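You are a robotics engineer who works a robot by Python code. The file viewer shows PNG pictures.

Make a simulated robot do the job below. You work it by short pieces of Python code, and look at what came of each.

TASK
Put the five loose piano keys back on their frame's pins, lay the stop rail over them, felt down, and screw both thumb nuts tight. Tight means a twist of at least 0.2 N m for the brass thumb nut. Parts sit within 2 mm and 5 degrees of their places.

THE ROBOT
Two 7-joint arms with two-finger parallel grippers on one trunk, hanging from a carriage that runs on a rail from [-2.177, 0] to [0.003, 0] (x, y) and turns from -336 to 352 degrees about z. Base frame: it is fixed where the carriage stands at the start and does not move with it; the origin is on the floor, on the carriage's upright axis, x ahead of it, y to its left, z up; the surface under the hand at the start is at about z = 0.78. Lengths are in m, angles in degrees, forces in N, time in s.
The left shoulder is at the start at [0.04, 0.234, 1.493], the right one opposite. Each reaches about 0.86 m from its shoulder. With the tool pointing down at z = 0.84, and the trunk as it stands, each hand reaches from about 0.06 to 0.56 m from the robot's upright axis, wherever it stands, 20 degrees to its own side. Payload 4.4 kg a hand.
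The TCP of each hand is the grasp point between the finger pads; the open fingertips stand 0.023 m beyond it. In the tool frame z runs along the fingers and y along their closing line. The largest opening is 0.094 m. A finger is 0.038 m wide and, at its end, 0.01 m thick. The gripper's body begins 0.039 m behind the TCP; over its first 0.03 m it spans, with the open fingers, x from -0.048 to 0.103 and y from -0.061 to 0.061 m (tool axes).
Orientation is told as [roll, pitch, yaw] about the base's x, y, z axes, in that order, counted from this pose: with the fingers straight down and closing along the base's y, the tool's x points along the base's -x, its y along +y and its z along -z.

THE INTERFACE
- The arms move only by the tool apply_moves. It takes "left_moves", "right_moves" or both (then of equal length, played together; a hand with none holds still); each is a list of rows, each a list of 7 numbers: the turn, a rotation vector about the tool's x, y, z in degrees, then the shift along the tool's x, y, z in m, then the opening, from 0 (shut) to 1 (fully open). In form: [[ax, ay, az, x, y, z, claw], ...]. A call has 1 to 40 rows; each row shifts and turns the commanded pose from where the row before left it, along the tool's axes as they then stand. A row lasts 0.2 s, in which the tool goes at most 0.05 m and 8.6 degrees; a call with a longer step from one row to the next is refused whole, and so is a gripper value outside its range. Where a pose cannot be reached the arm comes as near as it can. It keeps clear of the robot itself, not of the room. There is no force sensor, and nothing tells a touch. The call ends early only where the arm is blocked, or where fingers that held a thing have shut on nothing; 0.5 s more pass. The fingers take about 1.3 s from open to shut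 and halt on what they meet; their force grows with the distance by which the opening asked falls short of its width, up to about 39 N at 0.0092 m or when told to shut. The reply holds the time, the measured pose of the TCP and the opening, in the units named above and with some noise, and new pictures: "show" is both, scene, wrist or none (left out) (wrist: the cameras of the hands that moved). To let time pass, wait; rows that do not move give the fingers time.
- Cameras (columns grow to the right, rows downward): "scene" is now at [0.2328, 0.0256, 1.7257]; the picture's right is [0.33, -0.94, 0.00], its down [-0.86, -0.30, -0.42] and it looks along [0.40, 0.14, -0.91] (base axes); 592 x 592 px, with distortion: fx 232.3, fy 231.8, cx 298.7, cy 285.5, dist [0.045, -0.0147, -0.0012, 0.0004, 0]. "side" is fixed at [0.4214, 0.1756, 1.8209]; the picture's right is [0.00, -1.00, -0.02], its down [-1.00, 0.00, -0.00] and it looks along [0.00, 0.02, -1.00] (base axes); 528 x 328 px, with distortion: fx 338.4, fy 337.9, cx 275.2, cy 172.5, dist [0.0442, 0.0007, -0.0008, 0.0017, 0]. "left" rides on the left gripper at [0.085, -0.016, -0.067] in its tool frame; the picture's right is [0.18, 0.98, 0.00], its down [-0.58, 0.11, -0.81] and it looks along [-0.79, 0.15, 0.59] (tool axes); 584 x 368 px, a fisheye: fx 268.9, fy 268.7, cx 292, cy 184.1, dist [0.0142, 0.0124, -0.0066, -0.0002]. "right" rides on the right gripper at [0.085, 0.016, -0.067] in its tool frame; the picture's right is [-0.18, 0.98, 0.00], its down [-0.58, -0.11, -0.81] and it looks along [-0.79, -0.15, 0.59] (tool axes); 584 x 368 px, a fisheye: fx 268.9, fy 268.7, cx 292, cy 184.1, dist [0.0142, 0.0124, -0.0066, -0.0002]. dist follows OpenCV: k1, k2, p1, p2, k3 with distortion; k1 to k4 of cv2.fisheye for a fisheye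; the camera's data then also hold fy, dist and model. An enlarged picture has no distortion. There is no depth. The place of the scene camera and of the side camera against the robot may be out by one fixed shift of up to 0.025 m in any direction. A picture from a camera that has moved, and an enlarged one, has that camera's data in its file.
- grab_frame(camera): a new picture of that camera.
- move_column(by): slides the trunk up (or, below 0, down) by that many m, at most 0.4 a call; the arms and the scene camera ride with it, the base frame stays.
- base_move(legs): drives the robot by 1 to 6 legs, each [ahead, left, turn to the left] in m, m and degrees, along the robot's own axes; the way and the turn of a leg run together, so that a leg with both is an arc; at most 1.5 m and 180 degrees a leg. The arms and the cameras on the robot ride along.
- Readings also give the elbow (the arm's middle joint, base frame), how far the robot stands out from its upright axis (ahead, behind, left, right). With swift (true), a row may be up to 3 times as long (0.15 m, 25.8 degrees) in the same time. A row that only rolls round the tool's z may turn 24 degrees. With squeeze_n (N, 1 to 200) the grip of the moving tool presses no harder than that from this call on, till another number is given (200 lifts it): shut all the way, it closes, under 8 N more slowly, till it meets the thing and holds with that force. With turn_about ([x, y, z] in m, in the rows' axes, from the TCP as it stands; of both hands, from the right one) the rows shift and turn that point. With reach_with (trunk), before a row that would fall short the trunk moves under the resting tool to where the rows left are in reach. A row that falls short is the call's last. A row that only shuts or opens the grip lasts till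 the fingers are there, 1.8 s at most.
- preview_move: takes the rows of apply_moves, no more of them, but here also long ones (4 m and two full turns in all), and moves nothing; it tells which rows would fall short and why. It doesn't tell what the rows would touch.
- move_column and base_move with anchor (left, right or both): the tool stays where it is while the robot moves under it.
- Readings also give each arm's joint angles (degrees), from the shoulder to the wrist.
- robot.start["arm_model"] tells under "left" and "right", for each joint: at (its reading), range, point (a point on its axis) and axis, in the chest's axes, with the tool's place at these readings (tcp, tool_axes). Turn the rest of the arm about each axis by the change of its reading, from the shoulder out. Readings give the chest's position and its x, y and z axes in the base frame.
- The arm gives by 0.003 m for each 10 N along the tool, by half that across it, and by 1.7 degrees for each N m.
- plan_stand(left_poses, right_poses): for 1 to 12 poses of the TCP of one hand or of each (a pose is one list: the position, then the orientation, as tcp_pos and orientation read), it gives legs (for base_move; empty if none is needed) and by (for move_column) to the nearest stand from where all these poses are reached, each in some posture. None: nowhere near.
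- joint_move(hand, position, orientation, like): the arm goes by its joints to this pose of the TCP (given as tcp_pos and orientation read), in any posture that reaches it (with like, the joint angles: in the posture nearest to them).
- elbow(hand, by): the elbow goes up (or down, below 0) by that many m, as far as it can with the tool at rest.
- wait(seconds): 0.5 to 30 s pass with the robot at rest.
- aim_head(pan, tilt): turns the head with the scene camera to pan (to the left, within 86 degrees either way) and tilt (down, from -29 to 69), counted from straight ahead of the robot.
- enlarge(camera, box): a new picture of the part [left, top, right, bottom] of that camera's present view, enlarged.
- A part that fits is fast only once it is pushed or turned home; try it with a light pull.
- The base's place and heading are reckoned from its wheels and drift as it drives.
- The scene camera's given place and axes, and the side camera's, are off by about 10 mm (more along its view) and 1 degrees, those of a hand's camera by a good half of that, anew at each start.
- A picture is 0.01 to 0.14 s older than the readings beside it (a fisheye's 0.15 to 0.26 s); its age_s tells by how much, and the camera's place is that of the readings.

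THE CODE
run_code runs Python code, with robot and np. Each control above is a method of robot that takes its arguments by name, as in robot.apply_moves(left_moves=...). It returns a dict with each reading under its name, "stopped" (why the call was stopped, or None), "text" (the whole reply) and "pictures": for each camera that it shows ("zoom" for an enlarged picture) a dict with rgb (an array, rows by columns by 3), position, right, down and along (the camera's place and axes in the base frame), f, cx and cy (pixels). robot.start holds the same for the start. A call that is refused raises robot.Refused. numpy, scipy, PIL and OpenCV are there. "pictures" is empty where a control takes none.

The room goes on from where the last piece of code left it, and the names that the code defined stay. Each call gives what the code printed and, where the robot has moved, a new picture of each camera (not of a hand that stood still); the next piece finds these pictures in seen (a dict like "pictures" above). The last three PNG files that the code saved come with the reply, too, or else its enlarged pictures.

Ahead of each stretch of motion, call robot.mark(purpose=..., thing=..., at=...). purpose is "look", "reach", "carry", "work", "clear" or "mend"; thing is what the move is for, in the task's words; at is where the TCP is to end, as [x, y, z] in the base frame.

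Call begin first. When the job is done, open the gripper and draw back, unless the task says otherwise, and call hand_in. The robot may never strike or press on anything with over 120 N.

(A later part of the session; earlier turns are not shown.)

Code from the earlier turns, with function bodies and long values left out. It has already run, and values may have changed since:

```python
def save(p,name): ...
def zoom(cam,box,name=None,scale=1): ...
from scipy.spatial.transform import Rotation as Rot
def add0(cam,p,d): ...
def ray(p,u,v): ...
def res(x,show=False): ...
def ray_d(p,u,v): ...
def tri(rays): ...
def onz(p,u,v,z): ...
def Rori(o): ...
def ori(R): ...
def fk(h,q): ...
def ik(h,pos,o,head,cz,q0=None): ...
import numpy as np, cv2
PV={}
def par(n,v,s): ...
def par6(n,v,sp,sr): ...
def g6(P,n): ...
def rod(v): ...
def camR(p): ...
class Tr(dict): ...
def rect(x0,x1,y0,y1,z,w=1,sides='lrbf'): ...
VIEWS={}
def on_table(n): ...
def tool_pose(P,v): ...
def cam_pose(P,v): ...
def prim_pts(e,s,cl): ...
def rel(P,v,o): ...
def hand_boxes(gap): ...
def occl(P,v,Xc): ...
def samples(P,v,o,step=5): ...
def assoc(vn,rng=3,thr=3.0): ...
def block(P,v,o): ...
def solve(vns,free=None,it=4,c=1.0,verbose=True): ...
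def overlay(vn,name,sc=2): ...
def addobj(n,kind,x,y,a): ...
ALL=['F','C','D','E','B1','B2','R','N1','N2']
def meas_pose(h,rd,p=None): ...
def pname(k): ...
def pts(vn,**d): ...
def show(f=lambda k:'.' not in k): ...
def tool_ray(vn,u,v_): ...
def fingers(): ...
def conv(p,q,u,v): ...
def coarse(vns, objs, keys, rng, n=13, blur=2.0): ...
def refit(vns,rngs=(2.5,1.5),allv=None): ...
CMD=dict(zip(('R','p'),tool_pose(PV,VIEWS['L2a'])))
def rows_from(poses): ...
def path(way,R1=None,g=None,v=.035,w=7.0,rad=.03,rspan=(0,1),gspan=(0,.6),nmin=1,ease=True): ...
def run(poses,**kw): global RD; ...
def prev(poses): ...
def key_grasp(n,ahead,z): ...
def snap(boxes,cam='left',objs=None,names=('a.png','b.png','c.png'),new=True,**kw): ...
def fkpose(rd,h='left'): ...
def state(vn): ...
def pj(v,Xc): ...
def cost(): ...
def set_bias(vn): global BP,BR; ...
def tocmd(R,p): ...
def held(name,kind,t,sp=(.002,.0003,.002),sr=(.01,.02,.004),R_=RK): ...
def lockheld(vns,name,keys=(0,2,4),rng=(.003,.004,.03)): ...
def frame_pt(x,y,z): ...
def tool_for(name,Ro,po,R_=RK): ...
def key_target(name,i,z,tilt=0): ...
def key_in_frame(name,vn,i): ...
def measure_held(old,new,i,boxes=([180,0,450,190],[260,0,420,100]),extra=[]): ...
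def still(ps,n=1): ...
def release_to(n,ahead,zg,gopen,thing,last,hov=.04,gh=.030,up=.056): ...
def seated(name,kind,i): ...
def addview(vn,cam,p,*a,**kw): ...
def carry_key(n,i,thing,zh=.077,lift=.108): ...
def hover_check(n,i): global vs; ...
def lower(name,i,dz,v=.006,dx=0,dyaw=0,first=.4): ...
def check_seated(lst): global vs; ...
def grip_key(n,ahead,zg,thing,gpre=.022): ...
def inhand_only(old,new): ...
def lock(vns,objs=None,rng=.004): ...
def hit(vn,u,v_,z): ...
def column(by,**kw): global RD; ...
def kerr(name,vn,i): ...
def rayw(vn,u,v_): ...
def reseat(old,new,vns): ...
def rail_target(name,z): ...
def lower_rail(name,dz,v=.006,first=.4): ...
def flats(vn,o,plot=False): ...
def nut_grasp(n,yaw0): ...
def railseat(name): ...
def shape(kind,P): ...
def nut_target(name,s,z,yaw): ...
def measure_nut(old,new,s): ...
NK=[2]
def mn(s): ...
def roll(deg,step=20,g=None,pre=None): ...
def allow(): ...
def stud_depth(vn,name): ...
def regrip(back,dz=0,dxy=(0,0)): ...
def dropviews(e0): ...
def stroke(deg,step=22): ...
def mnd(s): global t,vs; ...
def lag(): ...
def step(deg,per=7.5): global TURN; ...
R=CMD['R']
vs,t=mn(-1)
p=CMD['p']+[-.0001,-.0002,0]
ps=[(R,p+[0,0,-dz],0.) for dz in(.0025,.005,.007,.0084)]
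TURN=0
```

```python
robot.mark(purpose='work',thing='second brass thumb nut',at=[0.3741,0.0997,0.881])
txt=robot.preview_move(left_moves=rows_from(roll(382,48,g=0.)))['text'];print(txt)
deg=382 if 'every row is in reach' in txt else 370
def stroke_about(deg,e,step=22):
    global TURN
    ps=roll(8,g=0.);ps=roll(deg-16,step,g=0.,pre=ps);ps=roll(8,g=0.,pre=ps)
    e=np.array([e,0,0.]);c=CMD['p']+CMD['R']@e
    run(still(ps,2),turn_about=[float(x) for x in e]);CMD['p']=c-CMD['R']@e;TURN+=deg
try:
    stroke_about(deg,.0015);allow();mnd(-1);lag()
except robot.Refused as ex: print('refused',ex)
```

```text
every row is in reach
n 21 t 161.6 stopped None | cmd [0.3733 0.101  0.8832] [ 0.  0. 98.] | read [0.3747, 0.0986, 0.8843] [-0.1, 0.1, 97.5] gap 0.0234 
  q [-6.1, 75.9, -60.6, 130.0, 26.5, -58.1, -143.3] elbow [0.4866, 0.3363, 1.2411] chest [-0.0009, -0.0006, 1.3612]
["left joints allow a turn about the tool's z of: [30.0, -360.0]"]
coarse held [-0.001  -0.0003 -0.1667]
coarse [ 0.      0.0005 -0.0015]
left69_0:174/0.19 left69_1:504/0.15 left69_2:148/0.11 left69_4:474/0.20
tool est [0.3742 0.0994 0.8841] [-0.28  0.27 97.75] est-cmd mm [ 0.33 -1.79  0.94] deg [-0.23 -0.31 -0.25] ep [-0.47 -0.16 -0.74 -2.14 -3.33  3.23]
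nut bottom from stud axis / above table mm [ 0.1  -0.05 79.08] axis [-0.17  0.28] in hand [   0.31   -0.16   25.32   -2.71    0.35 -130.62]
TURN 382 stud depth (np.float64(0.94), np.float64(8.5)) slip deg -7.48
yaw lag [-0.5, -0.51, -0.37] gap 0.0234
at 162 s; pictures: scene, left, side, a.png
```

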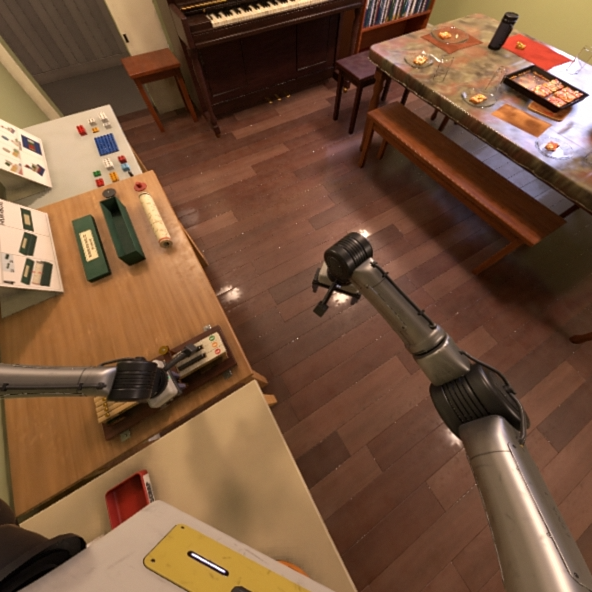

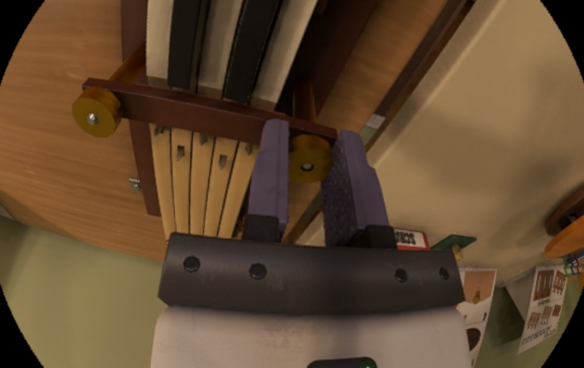

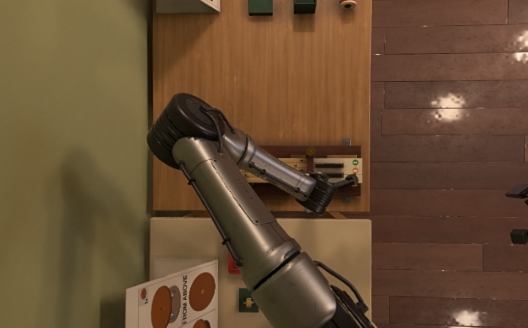

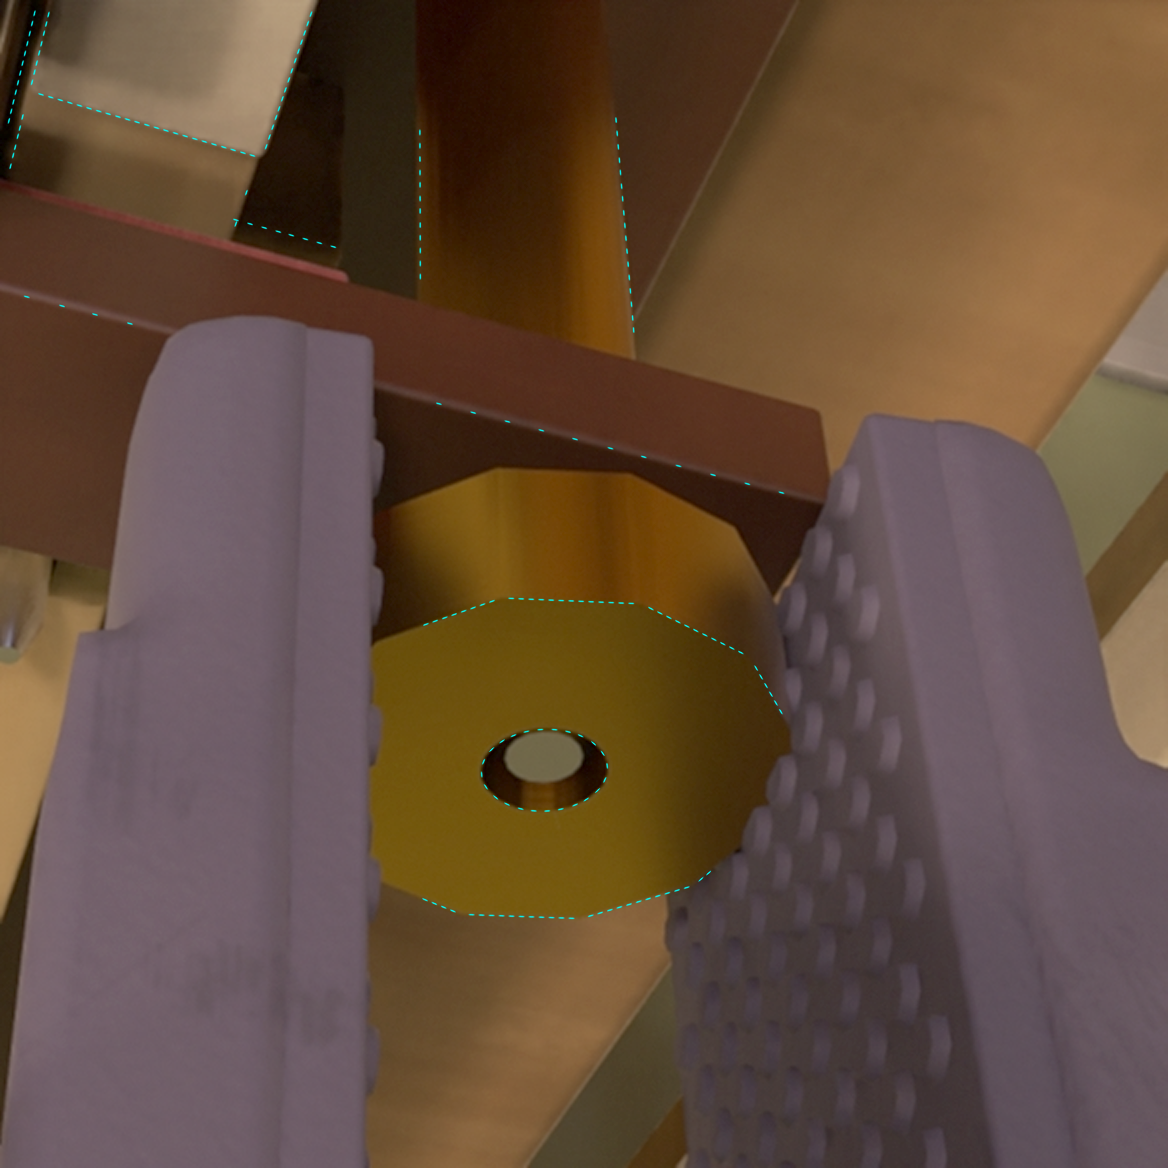

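```python
print(CMD['p'])
regrip(360,dz=-.0008,dxy=(.3740-CMD['p'][0],.1000-CMD['p'][1]))
if RD['stopped'] is None and .022<RD['left_finger_gap']<.027:
    stroke(360);TURN+=360;allow();mnd(-1);lag()
```

```text
[0.3738 0.1012 0.8832]
n 20 t 167.0 stopped None | cmd [0.374  0.1    0.8824] [ 0.  0. 98.] | read [0.3746, 0.0997, 0.8836] [0.1, -0.1, 97.6] gap 0.0235 
  q [-34.0, -2.7, 25.4, 129.7, 11.8, -97.5, 127.8] elbow [0.0877, 0.2559, 1.0343] chest [-0.0011, -0.0002, 1.3611]
n 20 t 171.1 stopped None | cmd [0.374  0.1    0.8824] [ 0.  0. 98.] | read [0.3737, 0.0981, 0.8821] [-0.1, -0.2, 97.3] gap 0.0235 
  q [-5.6, 75.7, -61.1, 129.5, 26.9, -58.0, -143.8] elbow [0.4879, 0.3341, 1.2426] chest [-0.0014, -0.0007, 1.3615]
["left joints allow a turn about the tool's z of: [30.0, -360.0]"]
coarse held [ 0.     -0.001  -0.0833]
coarse [ 0.0005  0.002  -0.001 ]
left70_0:177/0.20 left70_1:503/0.15 left70_2:145/0.12 left70_4:468/0.20
tool est [0.3742 0.0995 0.882 ] [-0.15  0.03 97.9 ] est-cmd mm [ 0.2  -0.48 -0.4 ] deg [-0.01 -0.15 -0.1 ] ep [-0.09  0.99 -0.57 -3.5  -2.24 10.  ]
nut bottom from stud axis / above table mm [ 0.07  0.01 78.05] axis [-0.15  0.2 ] in hand [   0.43   -0.15   24.21   -0.64    3.15 -133.48]
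TURN 742 stud depth (np.float64(-0.06), np.float64(8.1)) slip deg -7.65
yaw lag [-0.7, -0.71, -0.65] gap 0.0235
at 171 s; pictures: scene, side, a.png
```

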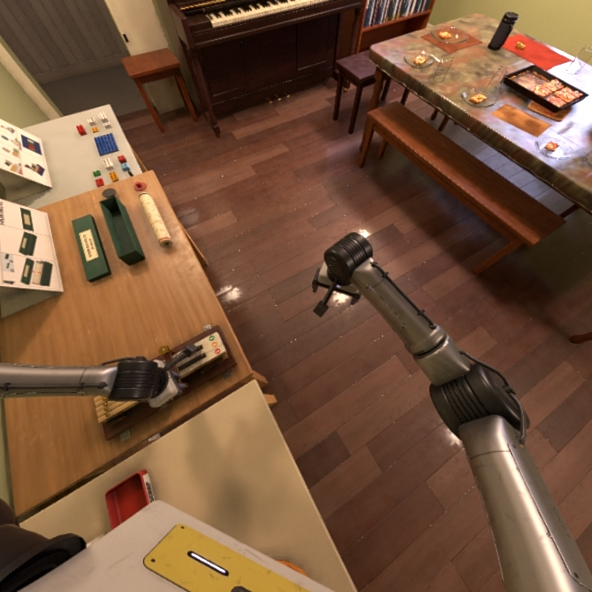

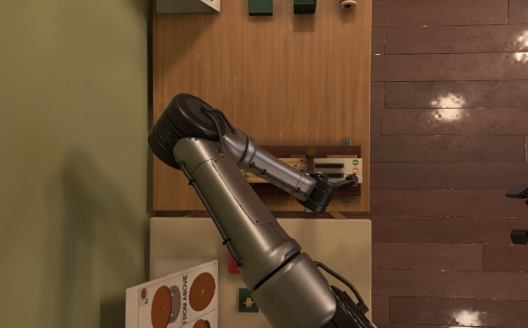

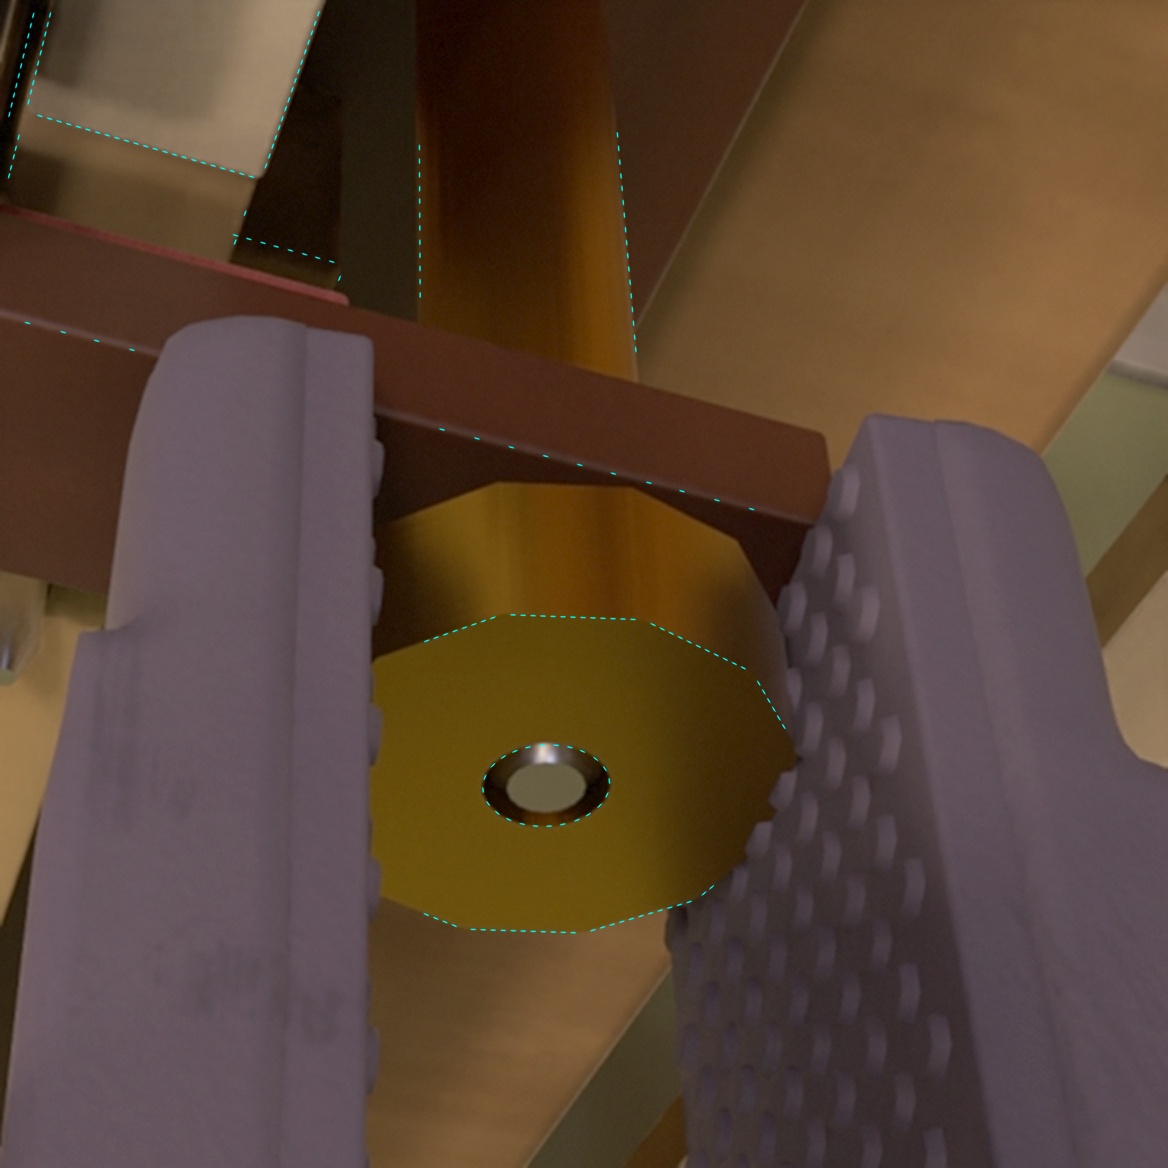

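```python
regrip(360,dz=-.0004)
if RD['stopped'] is None and .022<RD['left_finger_gap']<.027:
    stroke(360);TURN+=360;allow();mnd(-1);lag()
```

```text
n 20 t 176.8 stopped None | cmd [0.374 0.1   0.882] [ 0.  0. 98.] | read [0.3737, 0.1002, 0.8834] [0.1, -0.3, 97.8] gap 0.0238 
  q [-34.6, -1.6, 24.6, 129.7, 12.4, -97.2, 129.3] elbow [0.0927, 0.2631, 1.0366] chest [-0.0012, -0.0001, 1.3608]
n 20 t 181.5 stopped None | cmd [0.374 0.1   0.882] [ 0.  0. 98.] | read [0.3737, 0.1003, 0.8817] [0.1, -0.2, 97.8] gap 0.0235 
  q [-5.1, 75.8, -61.8, 129.5, 26.7, -57.8, -143.1] elbow [0.4895, 0.3323, 1.2421] chest [-0.0012, -0.0001, 1.3614]
["left joints allow a turn about the tool's z of: [30.0, -360.0]"]
coarse held [ 0.0008  0.0007 -0.125 ]
coarse [-0.0005 -0.0005  0.    ]
left71_0:183/0.22 left71_1:500/0.15 left71_2:144/0.12 left71_4:467/0.20
tool est [0.3741 0.1002 0.8818] [-0.11  0.11 97.77] est-cmd mm [ 0.11  0.22 -0.25] deg [-0.1  -0.12 -0.23] ep [-0.61 -0.2  -0.48 -3.04 -3.59 -0.36]
nut bottom from stud axis / above table mm [ 0.07 -0.   77.08] axis [-0.16  0.19] in hand [   1.11   -0.17   24.93    0.32    1.64 -135.95]
TURN 1102 stud depth (np.float64(-1.02), np.float64(6.7)) slip deg -7.79
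yaw lag [-0.2, -0.29, -0.22] gap 0.0235
at 182 s; pictures: scene, side, a.png
```

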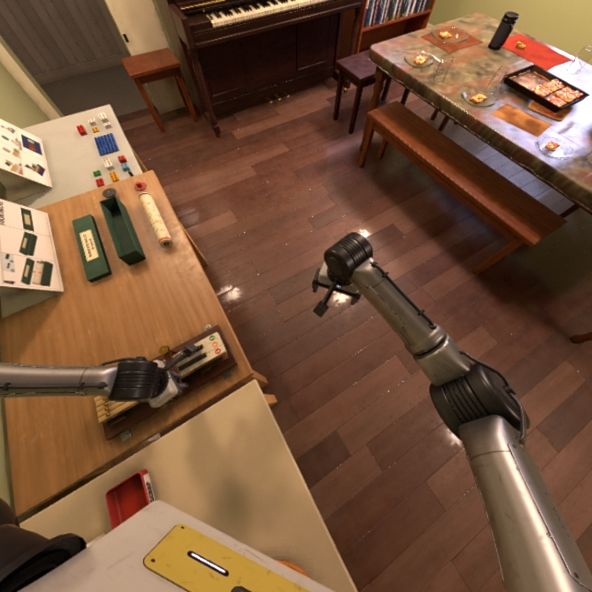

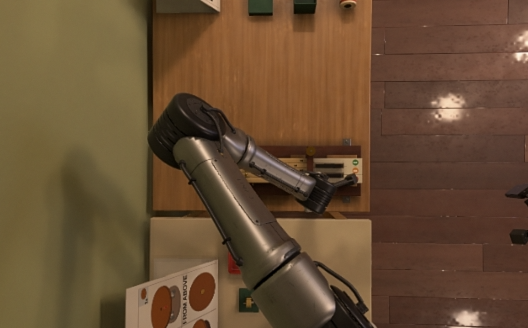

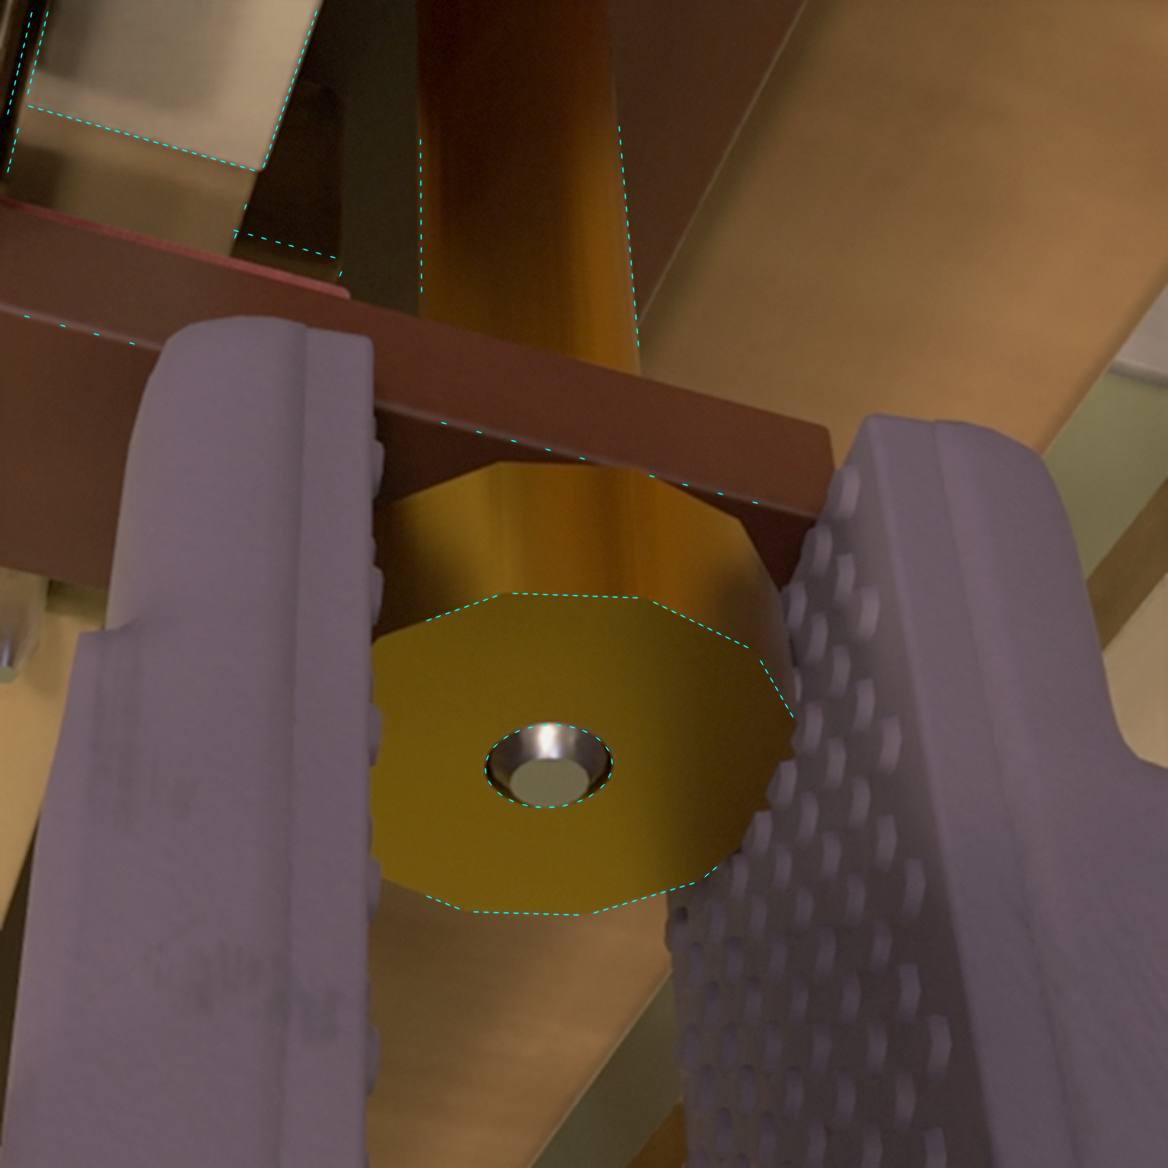

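```python
regrip(360,dz=-.0006)
if RD['stopped'] is None and .022<RD['left_finger_gap']<.027:
    ps=roll(8,g=0.);ps=roll(320-16,22,g=0.,pre=ps);ps=roll(8,g=0.,pre=ps);run(still(ps,2),squeeze_n=200)
    TURN+=320;allow();mnd(-1);lag()
```

```text
n 20 t 187.6 stopped None | cmd [0.374  0.1    0.8814] [ 0.  0. 98.] | read [0.3732, 0.1003, 0.8832] [0.1, -0.1, 97.5] gap 0.0235 
  q [-35.4, 0.4, 23.2, 129.6, 13.7, -96.4, 131.4] elbow [0.1021, 0.2765, 1.0406] chest [0.0004, 0.0002, 1.3614]
n 18 t 191.3 stopped None | cmd [0.374  0.1    0.8814] [  0.   0. 138.] | read [0.3731, 0.0996, 0.8815] [0.0, 0.0, 137.4] gap 0.0232 
  q [-10.3, 74.9, -55.7, 129.4, 27.1, -58.6, -105.3] elbow [0.483, 0.3401, 1.242] chest [0.0003, -0.0003, 1.3619]
["left joints allow a turn about the tool's z of: [70.0, -360.0]"]
coarse held [-0.0003  0.001   0.    ]
coarse [ 0.0005  0.0005 -0.0005]
left72_0:153/0.22 left72_1:581/0.21 left72_2:131/0.14 left72_3:77/0.11 left72_4:436/0.24
tool est [0.3742 0.0991 0.8825] [ -0.02  -0.01 137.76] est-cmd mm [ 0.22 -0.88  1.07] deg [ 0.03 -0.01 -0.24] ep [ 0.49 -0.31 -0.08 -0.15 -0.46  5.92]
nut bottom from stud axis / above table mm [ 0.44 -0.26 76.64] axis [-0.16  0.22] in hand [   0.66   -0.2    26.09   -1.69    4.78 -139.94]
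TURN 1422 stud depth (np.float64(-1.92), np.float64(4.5)) slip deg -8.02
yaw lag [-0.6, -0.59, -0.56] gap 0.0232
at 191 s; pictures: scene, left, side, a.png
```

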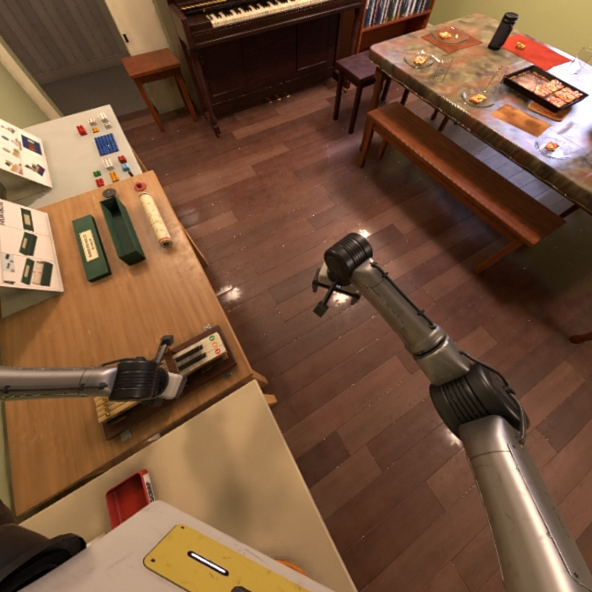

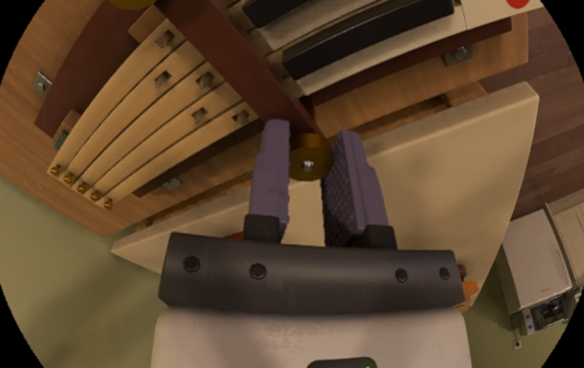

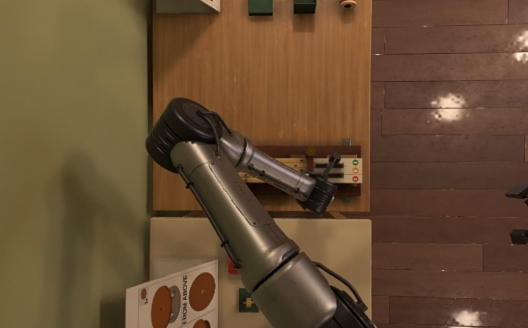

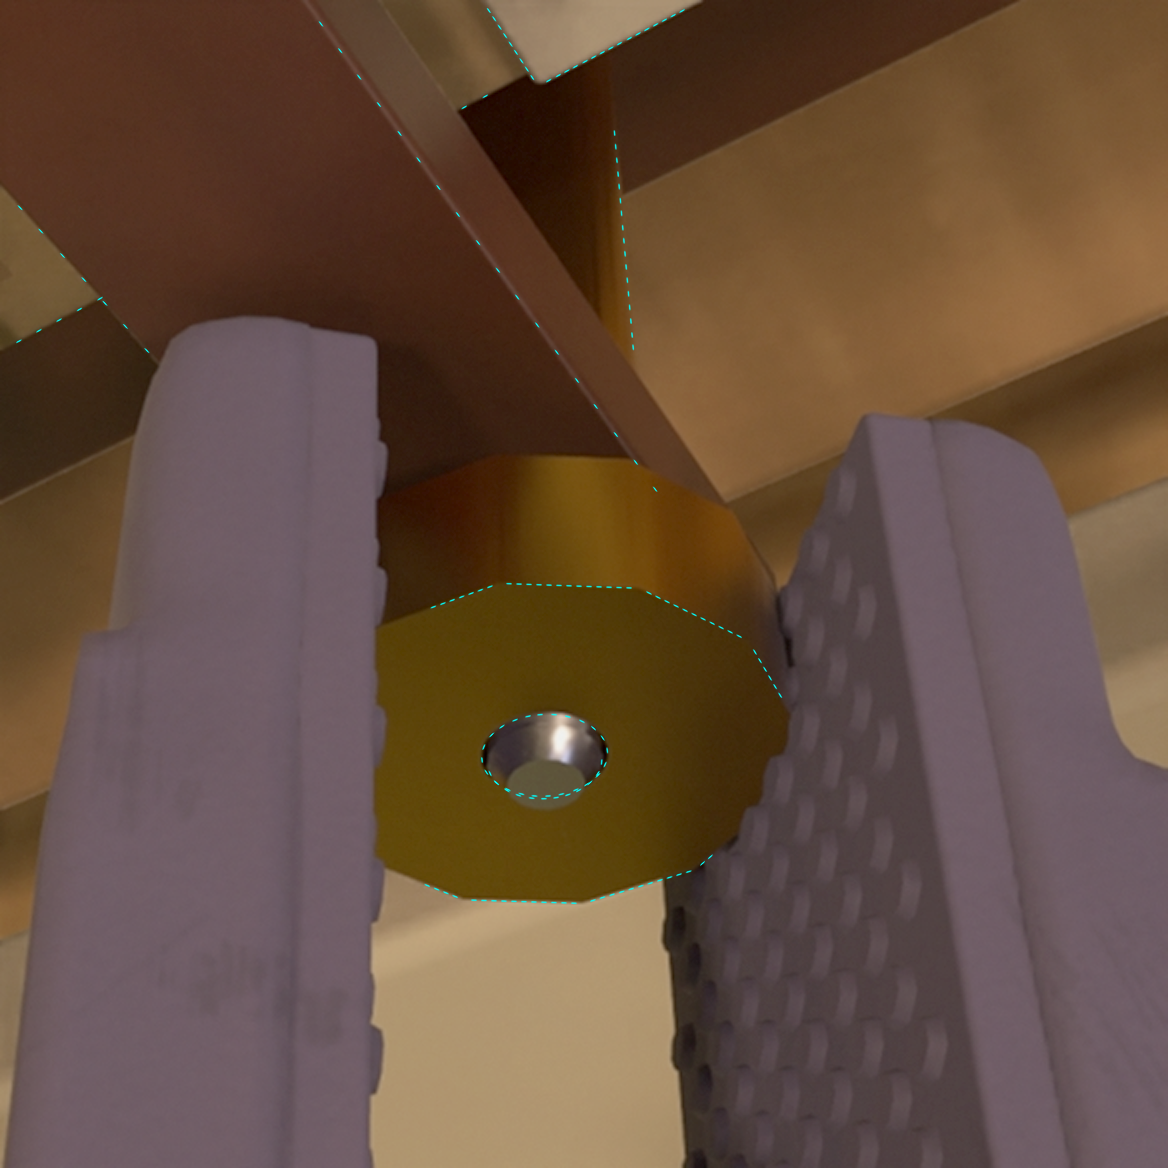

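```python
def vlag():
    R_,p_=tool_pose(PV,VIEWS[vs[0]]);return float(np.degrees(Rot.from_matrix(R_@CMD['R'].T).as_rotvec()[2]))
d=20;tot=0
while tot+d<=66:
    step(d,10);tot+=d;mnd(-1);l=lag();tq=((vlag()+.22)+(l+.55))/2/1.7;print('=== total',tot,'torque est',round(tq,2))
    if tq>=.38 or RD['stopped'] or RD['left_finger_gap']>.024: break
    d=14 if tq<.08 else 9 if tq<.22 else 6
allow()
```

```text
n 4 t 192.2 stopped None | cmd [0.374  0.1    0.8814] [  0.   0. 118.] | read [0.3733, 0.0997, 0.8814] [0.0, -0.2, 117.6] gap 0.0232 
  q [-7.2, 75.3, -59.3, 129.4, 26.8, -58.3, -124.1] elbow [0.4873, 0.3366, 1.2422] chest [0.0004, 0.0001, 1.3619]
coarse held [ 0.      0.     -0.0417]
coarse [0. 0. 0.]
left73_0:166/0.22 left73_1:562/0.20 left73_2:145/0.16 left73_3:24/0.06 left73_4:532/0.23
tool est [0.3742 0.0993 0.8824] [ -0.05  -0.01 117.87] est-cmd mm [ 0.25 -0.73  0.97] deg [ 0.03 -0.04 -0.13] ep [ 0.1  -0.75  0.45 -0.87 -0.91  5.68]
nut bottom from stud axis / above table mm [ 0.28 -0.2  76.45] axis [-0.08  0.16] in hand [   0.54   -0.19   26.18   -1.1     3.19 -138.04]
TURN 1442 stud depth (np.float64(-1.98), np.float64(5.0)) slip deg -7.91
yaw lag [-0.4, -0.52, -0.51] gap 0.0232
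=== total 20 torque est 0.05
n 4 t 193.1 stopped None | cmd [0.374  0.1    0.8814] [  0.   0. 104.] | read [0.3734, 0.0997, 0.8814] [0.0, -0.3, 103.7] gap 0.0232 
  q [-5.2, 75.6, -61.6, 129.4, 26.7, -58.0, -137.3] elbow [0.488, 0.3348, 1.2424] chest [0.0004, 0.0002, 1.3619]
coarse held [ 0.      0.     -0.0833]
coarse [ 0.0005 -0.0015  0.001 ]
left74_0:183/0.21 left74_1:573/0.15 left74_2:138/0.12 left74_3:23/0.21 left74_4:531/0.19
tool est [0.3742 0.0994 0.8822] [ -0.12   0.05 104.04] est-cmd mm [ 0.21 -0.57  0.8 ] deg [-0.02 -0.13  0.04] ep [ 0.64 -0.85 -0.15 -3.46 -3.19  6.39]
nut bottom from stud axis / above table mm [ 0.1  -0.02 76.16] axis [-0.07  0.14] in hand [   0.39   -0.14   26.3    -1.6     1.71 -139.35]
TURN 1456 stud depth (np.float64(-2.02), np.float64(5.2)) slip deg -7.98
yaw lag [-0.3, -0.39, -0.35] gap 0.0232
=== total 34 torque est 0.14
n 3 t 193.9 stopped None | cmd [0.374  0.1    0.8814] [ 0.  0. 95.] | read [0.3735, 0.0997, 0.8814] [-0.1, -0.2, 94.8] gap 0.0232 
  q [-3.9, 75.7, -63.0, 129.4, 26.6, -57.8, -145.6] elbow [0.49, 0.334, 1.241] chest [0.0004, 0.0001, 1.3619]
coarse held [ 0.      0.     -0.0833]
coarse [ 0.001   0.0015 -0.0015]
left75_0:191/0.21 left75_1:503/0.16 left75_2:136/0.13 left75_4:477/0.19
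tool est [0.3742 0.0994 0.8823] [-0.14  0.02 95.33] est-cmd mm [ 0.24 -0.59  0.85] deg [-0.01 -0.14  0.33] ep [ 0.3  -0.   -0.46 -2.84 -1.46  7.91]
nut bottom from stud axis / above table mm [ 0.1  -0.06 76.21] axis [-0.11  0.1 ] in hand [   0.38   -0.16   26.3    -0.71    1.36 -139.57]
TURN 1465 stud depth (np.float64(-2.04), np.float64(5.1)) slip deg -8.0
yaw lag [-0.2, -0.09, -0.04] gap 0.0232
=== total 43 torque est 0.29
n 3 t 194.6 stopped None | cmd [0.374  0.1    0.8814] [ 0.  0. 89.] | read [0.3735, 0.0997, 0.8814] [0.1, -0.1, 89.1] gap 0.0232 
  q [-3.0, 75.8, -64.0, 129.4, 26.5, -57.7, -151.1] elbow [0.4913, 0.3331, 1.2423] chest [0.0005, 0.0002, 1.3619]
coarse held [0. 0. 0.]
coarse [ 0.001  -0.0005  0.    ]
left76_0:168/0.22 left76_1:490/0.12 left76_2:133/0.13 left76_4:480/0.16
tool est [0.3743 0.0994 0.8822] [-0.12  0.03 89.51] est-cmd mm [ 0.32 -0.56  0.81] deg [-0.03 -0.12  0.51] ep [ 0.51 -0.99  0.14 -2.3  -2.57  6.76]
nut bottom from stud axis / above table mm [ 0.12 -0.07 76.2 ] axis [-0.06  0.12] in hand [   0.4    -0.16   26.27   -1.06    1.61 -142.02]
TURN 1471 stud depth (np.float64(-2.04), np.float64(5.1)) slip deg -8.14
yaw lag [0.1, 0.1, 0.14] gap 0.0232
=== total 49 torque est 0.41
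["left joints allow a turn about the tool's z of: [20.0, -360.0]"]
at 195 s; pictures: scene, left, side, a.png
```

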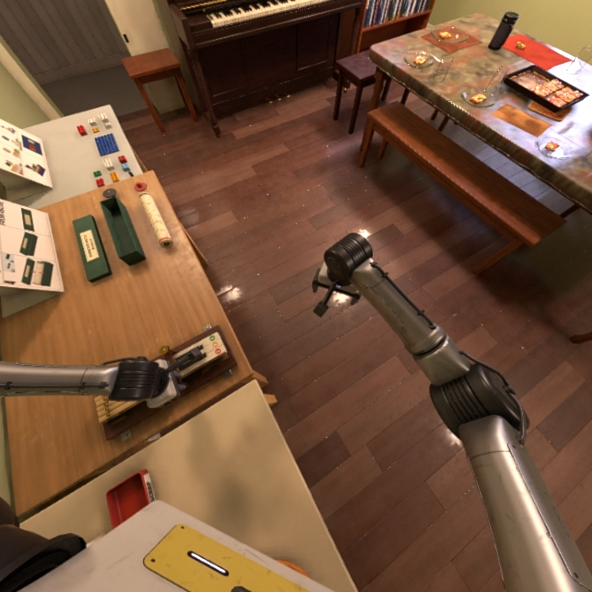

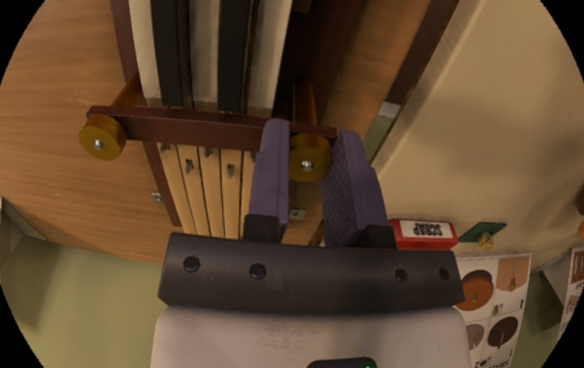

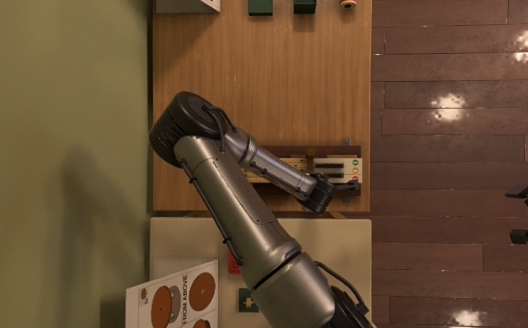

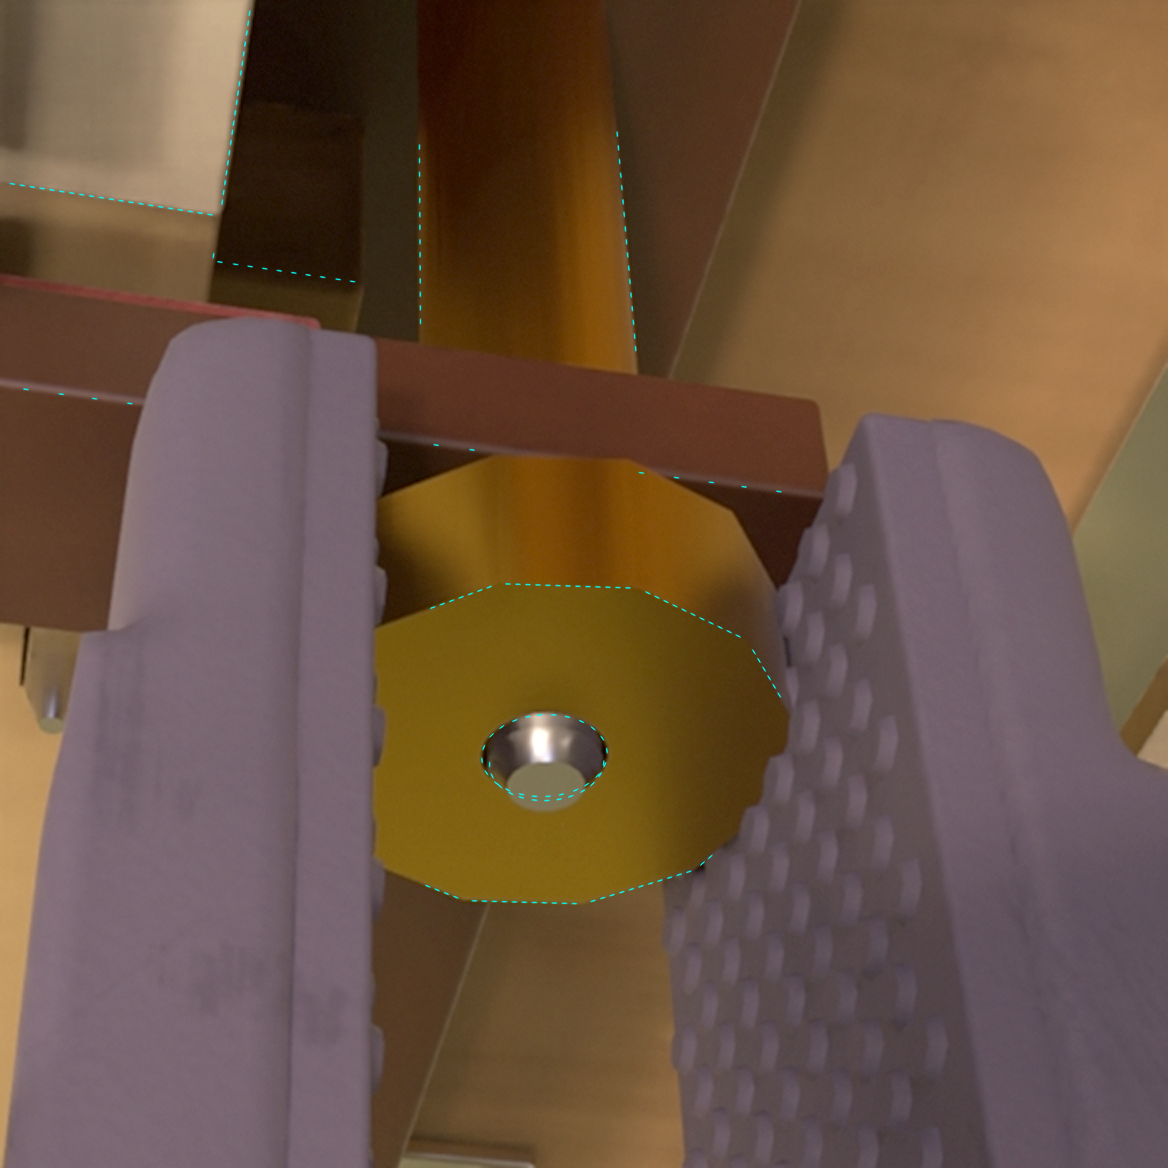

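```python
R=CMD['R'];p0=CMD['p'].copy();go=.05/.094
pe=p0+[0,0,.11]
ps=path([pe],R,go,v=.03,gspan=(0,1))
txt=robot.preview_move(left_moves=rows_from(ps))['text'];print(txt)
robot.mark(purpose='clear',thing='second brass thumb nut',at=[float(x) for x in pe])
run([(R,p0,go)])
if 'every row is in reach' in txt:
    run(still(path([pe],R,go,v=.03,gspan=(0,1)),1))
```

```text
left hand would fall short: row 5, 6 (row 5: joint 4 at its end (1 is at the shoulder); short by 0.009 m and 0.0 degrees; the last pose is in reach with the trunk moved by 0.05 m; with reach_with the robot looks for a place from which the rows are in reach)
n 1 t 195.5 stopped None | cmd [0.374  0.1    0.8814] [ 0.  0. 89.] | read [0.3743, 0.0989, 0.8811] [0.0, -0.1, 88.6] gap 0.0503 
  q [-3.0, 75.7, -64.1, 129.2, 26.5, -57.6, -151.7] elbow [0.4889, 0.331, 1.2421] chest [0.0004, 0.0002, 1.3619]
at 196 s; pictures: scene, left, side
```

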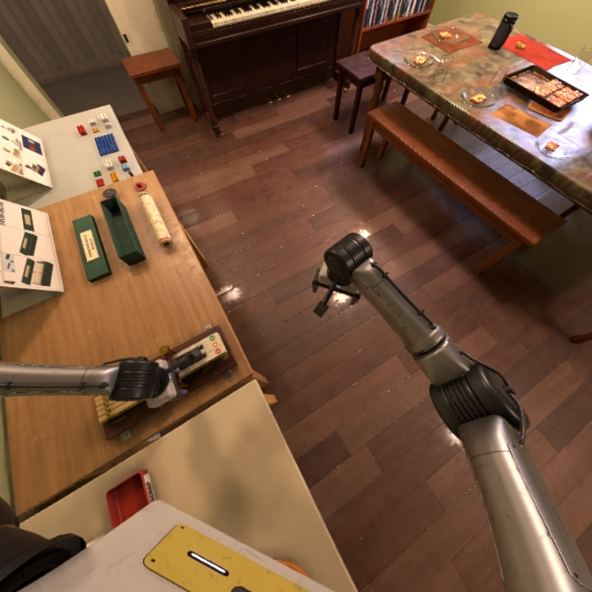

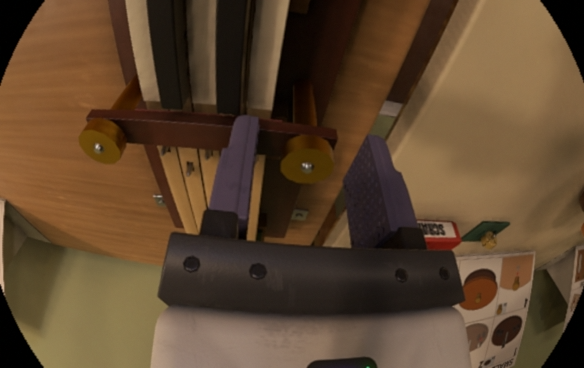

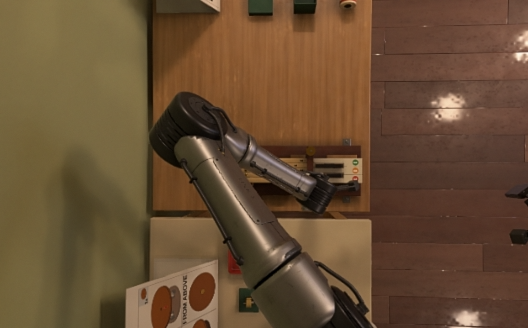

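```python
robot.mark(purpose='clear',thing='second brass thumb nut',at=[0.374,0.1,1.001])
column(.12)
print(RD['stopped'],RD['left_tcp_pos'],RD['left_finger_gap'],RD['time_s'])
dropviews(46)
vs=snap([[130,0,370,150],[180,40,330,150]],objs=ALL,names=None)
lock(vs,rng=.003);overlay(vs[0],'a.png')
sv=snap([[280,135,368,200]],cam='side',objs=ALL,names=None);overlay(sv[0],'b.png')
zoom('scene',[85,310,245,440],'c.png',1.5)
```

```text
t 197.5 None cmd [0.374  0.1    1.0014] read [0.3736, 0.1006, 1.001] [0.0, -0.1, 88.6] 0.0503 [-0.0002, 0.0007, 1.4819] [-4.5, 75.6, -62.4, 129.3, 26.6, -57.9, -152.1]
None [0.3736, 0.1006, 1.001] 0.0503 197.5
coarse [ 0.001  -0.001  -0.0005]
at 198 s; pictures: scene, right, left, side, a.png, b.png, c.png
```

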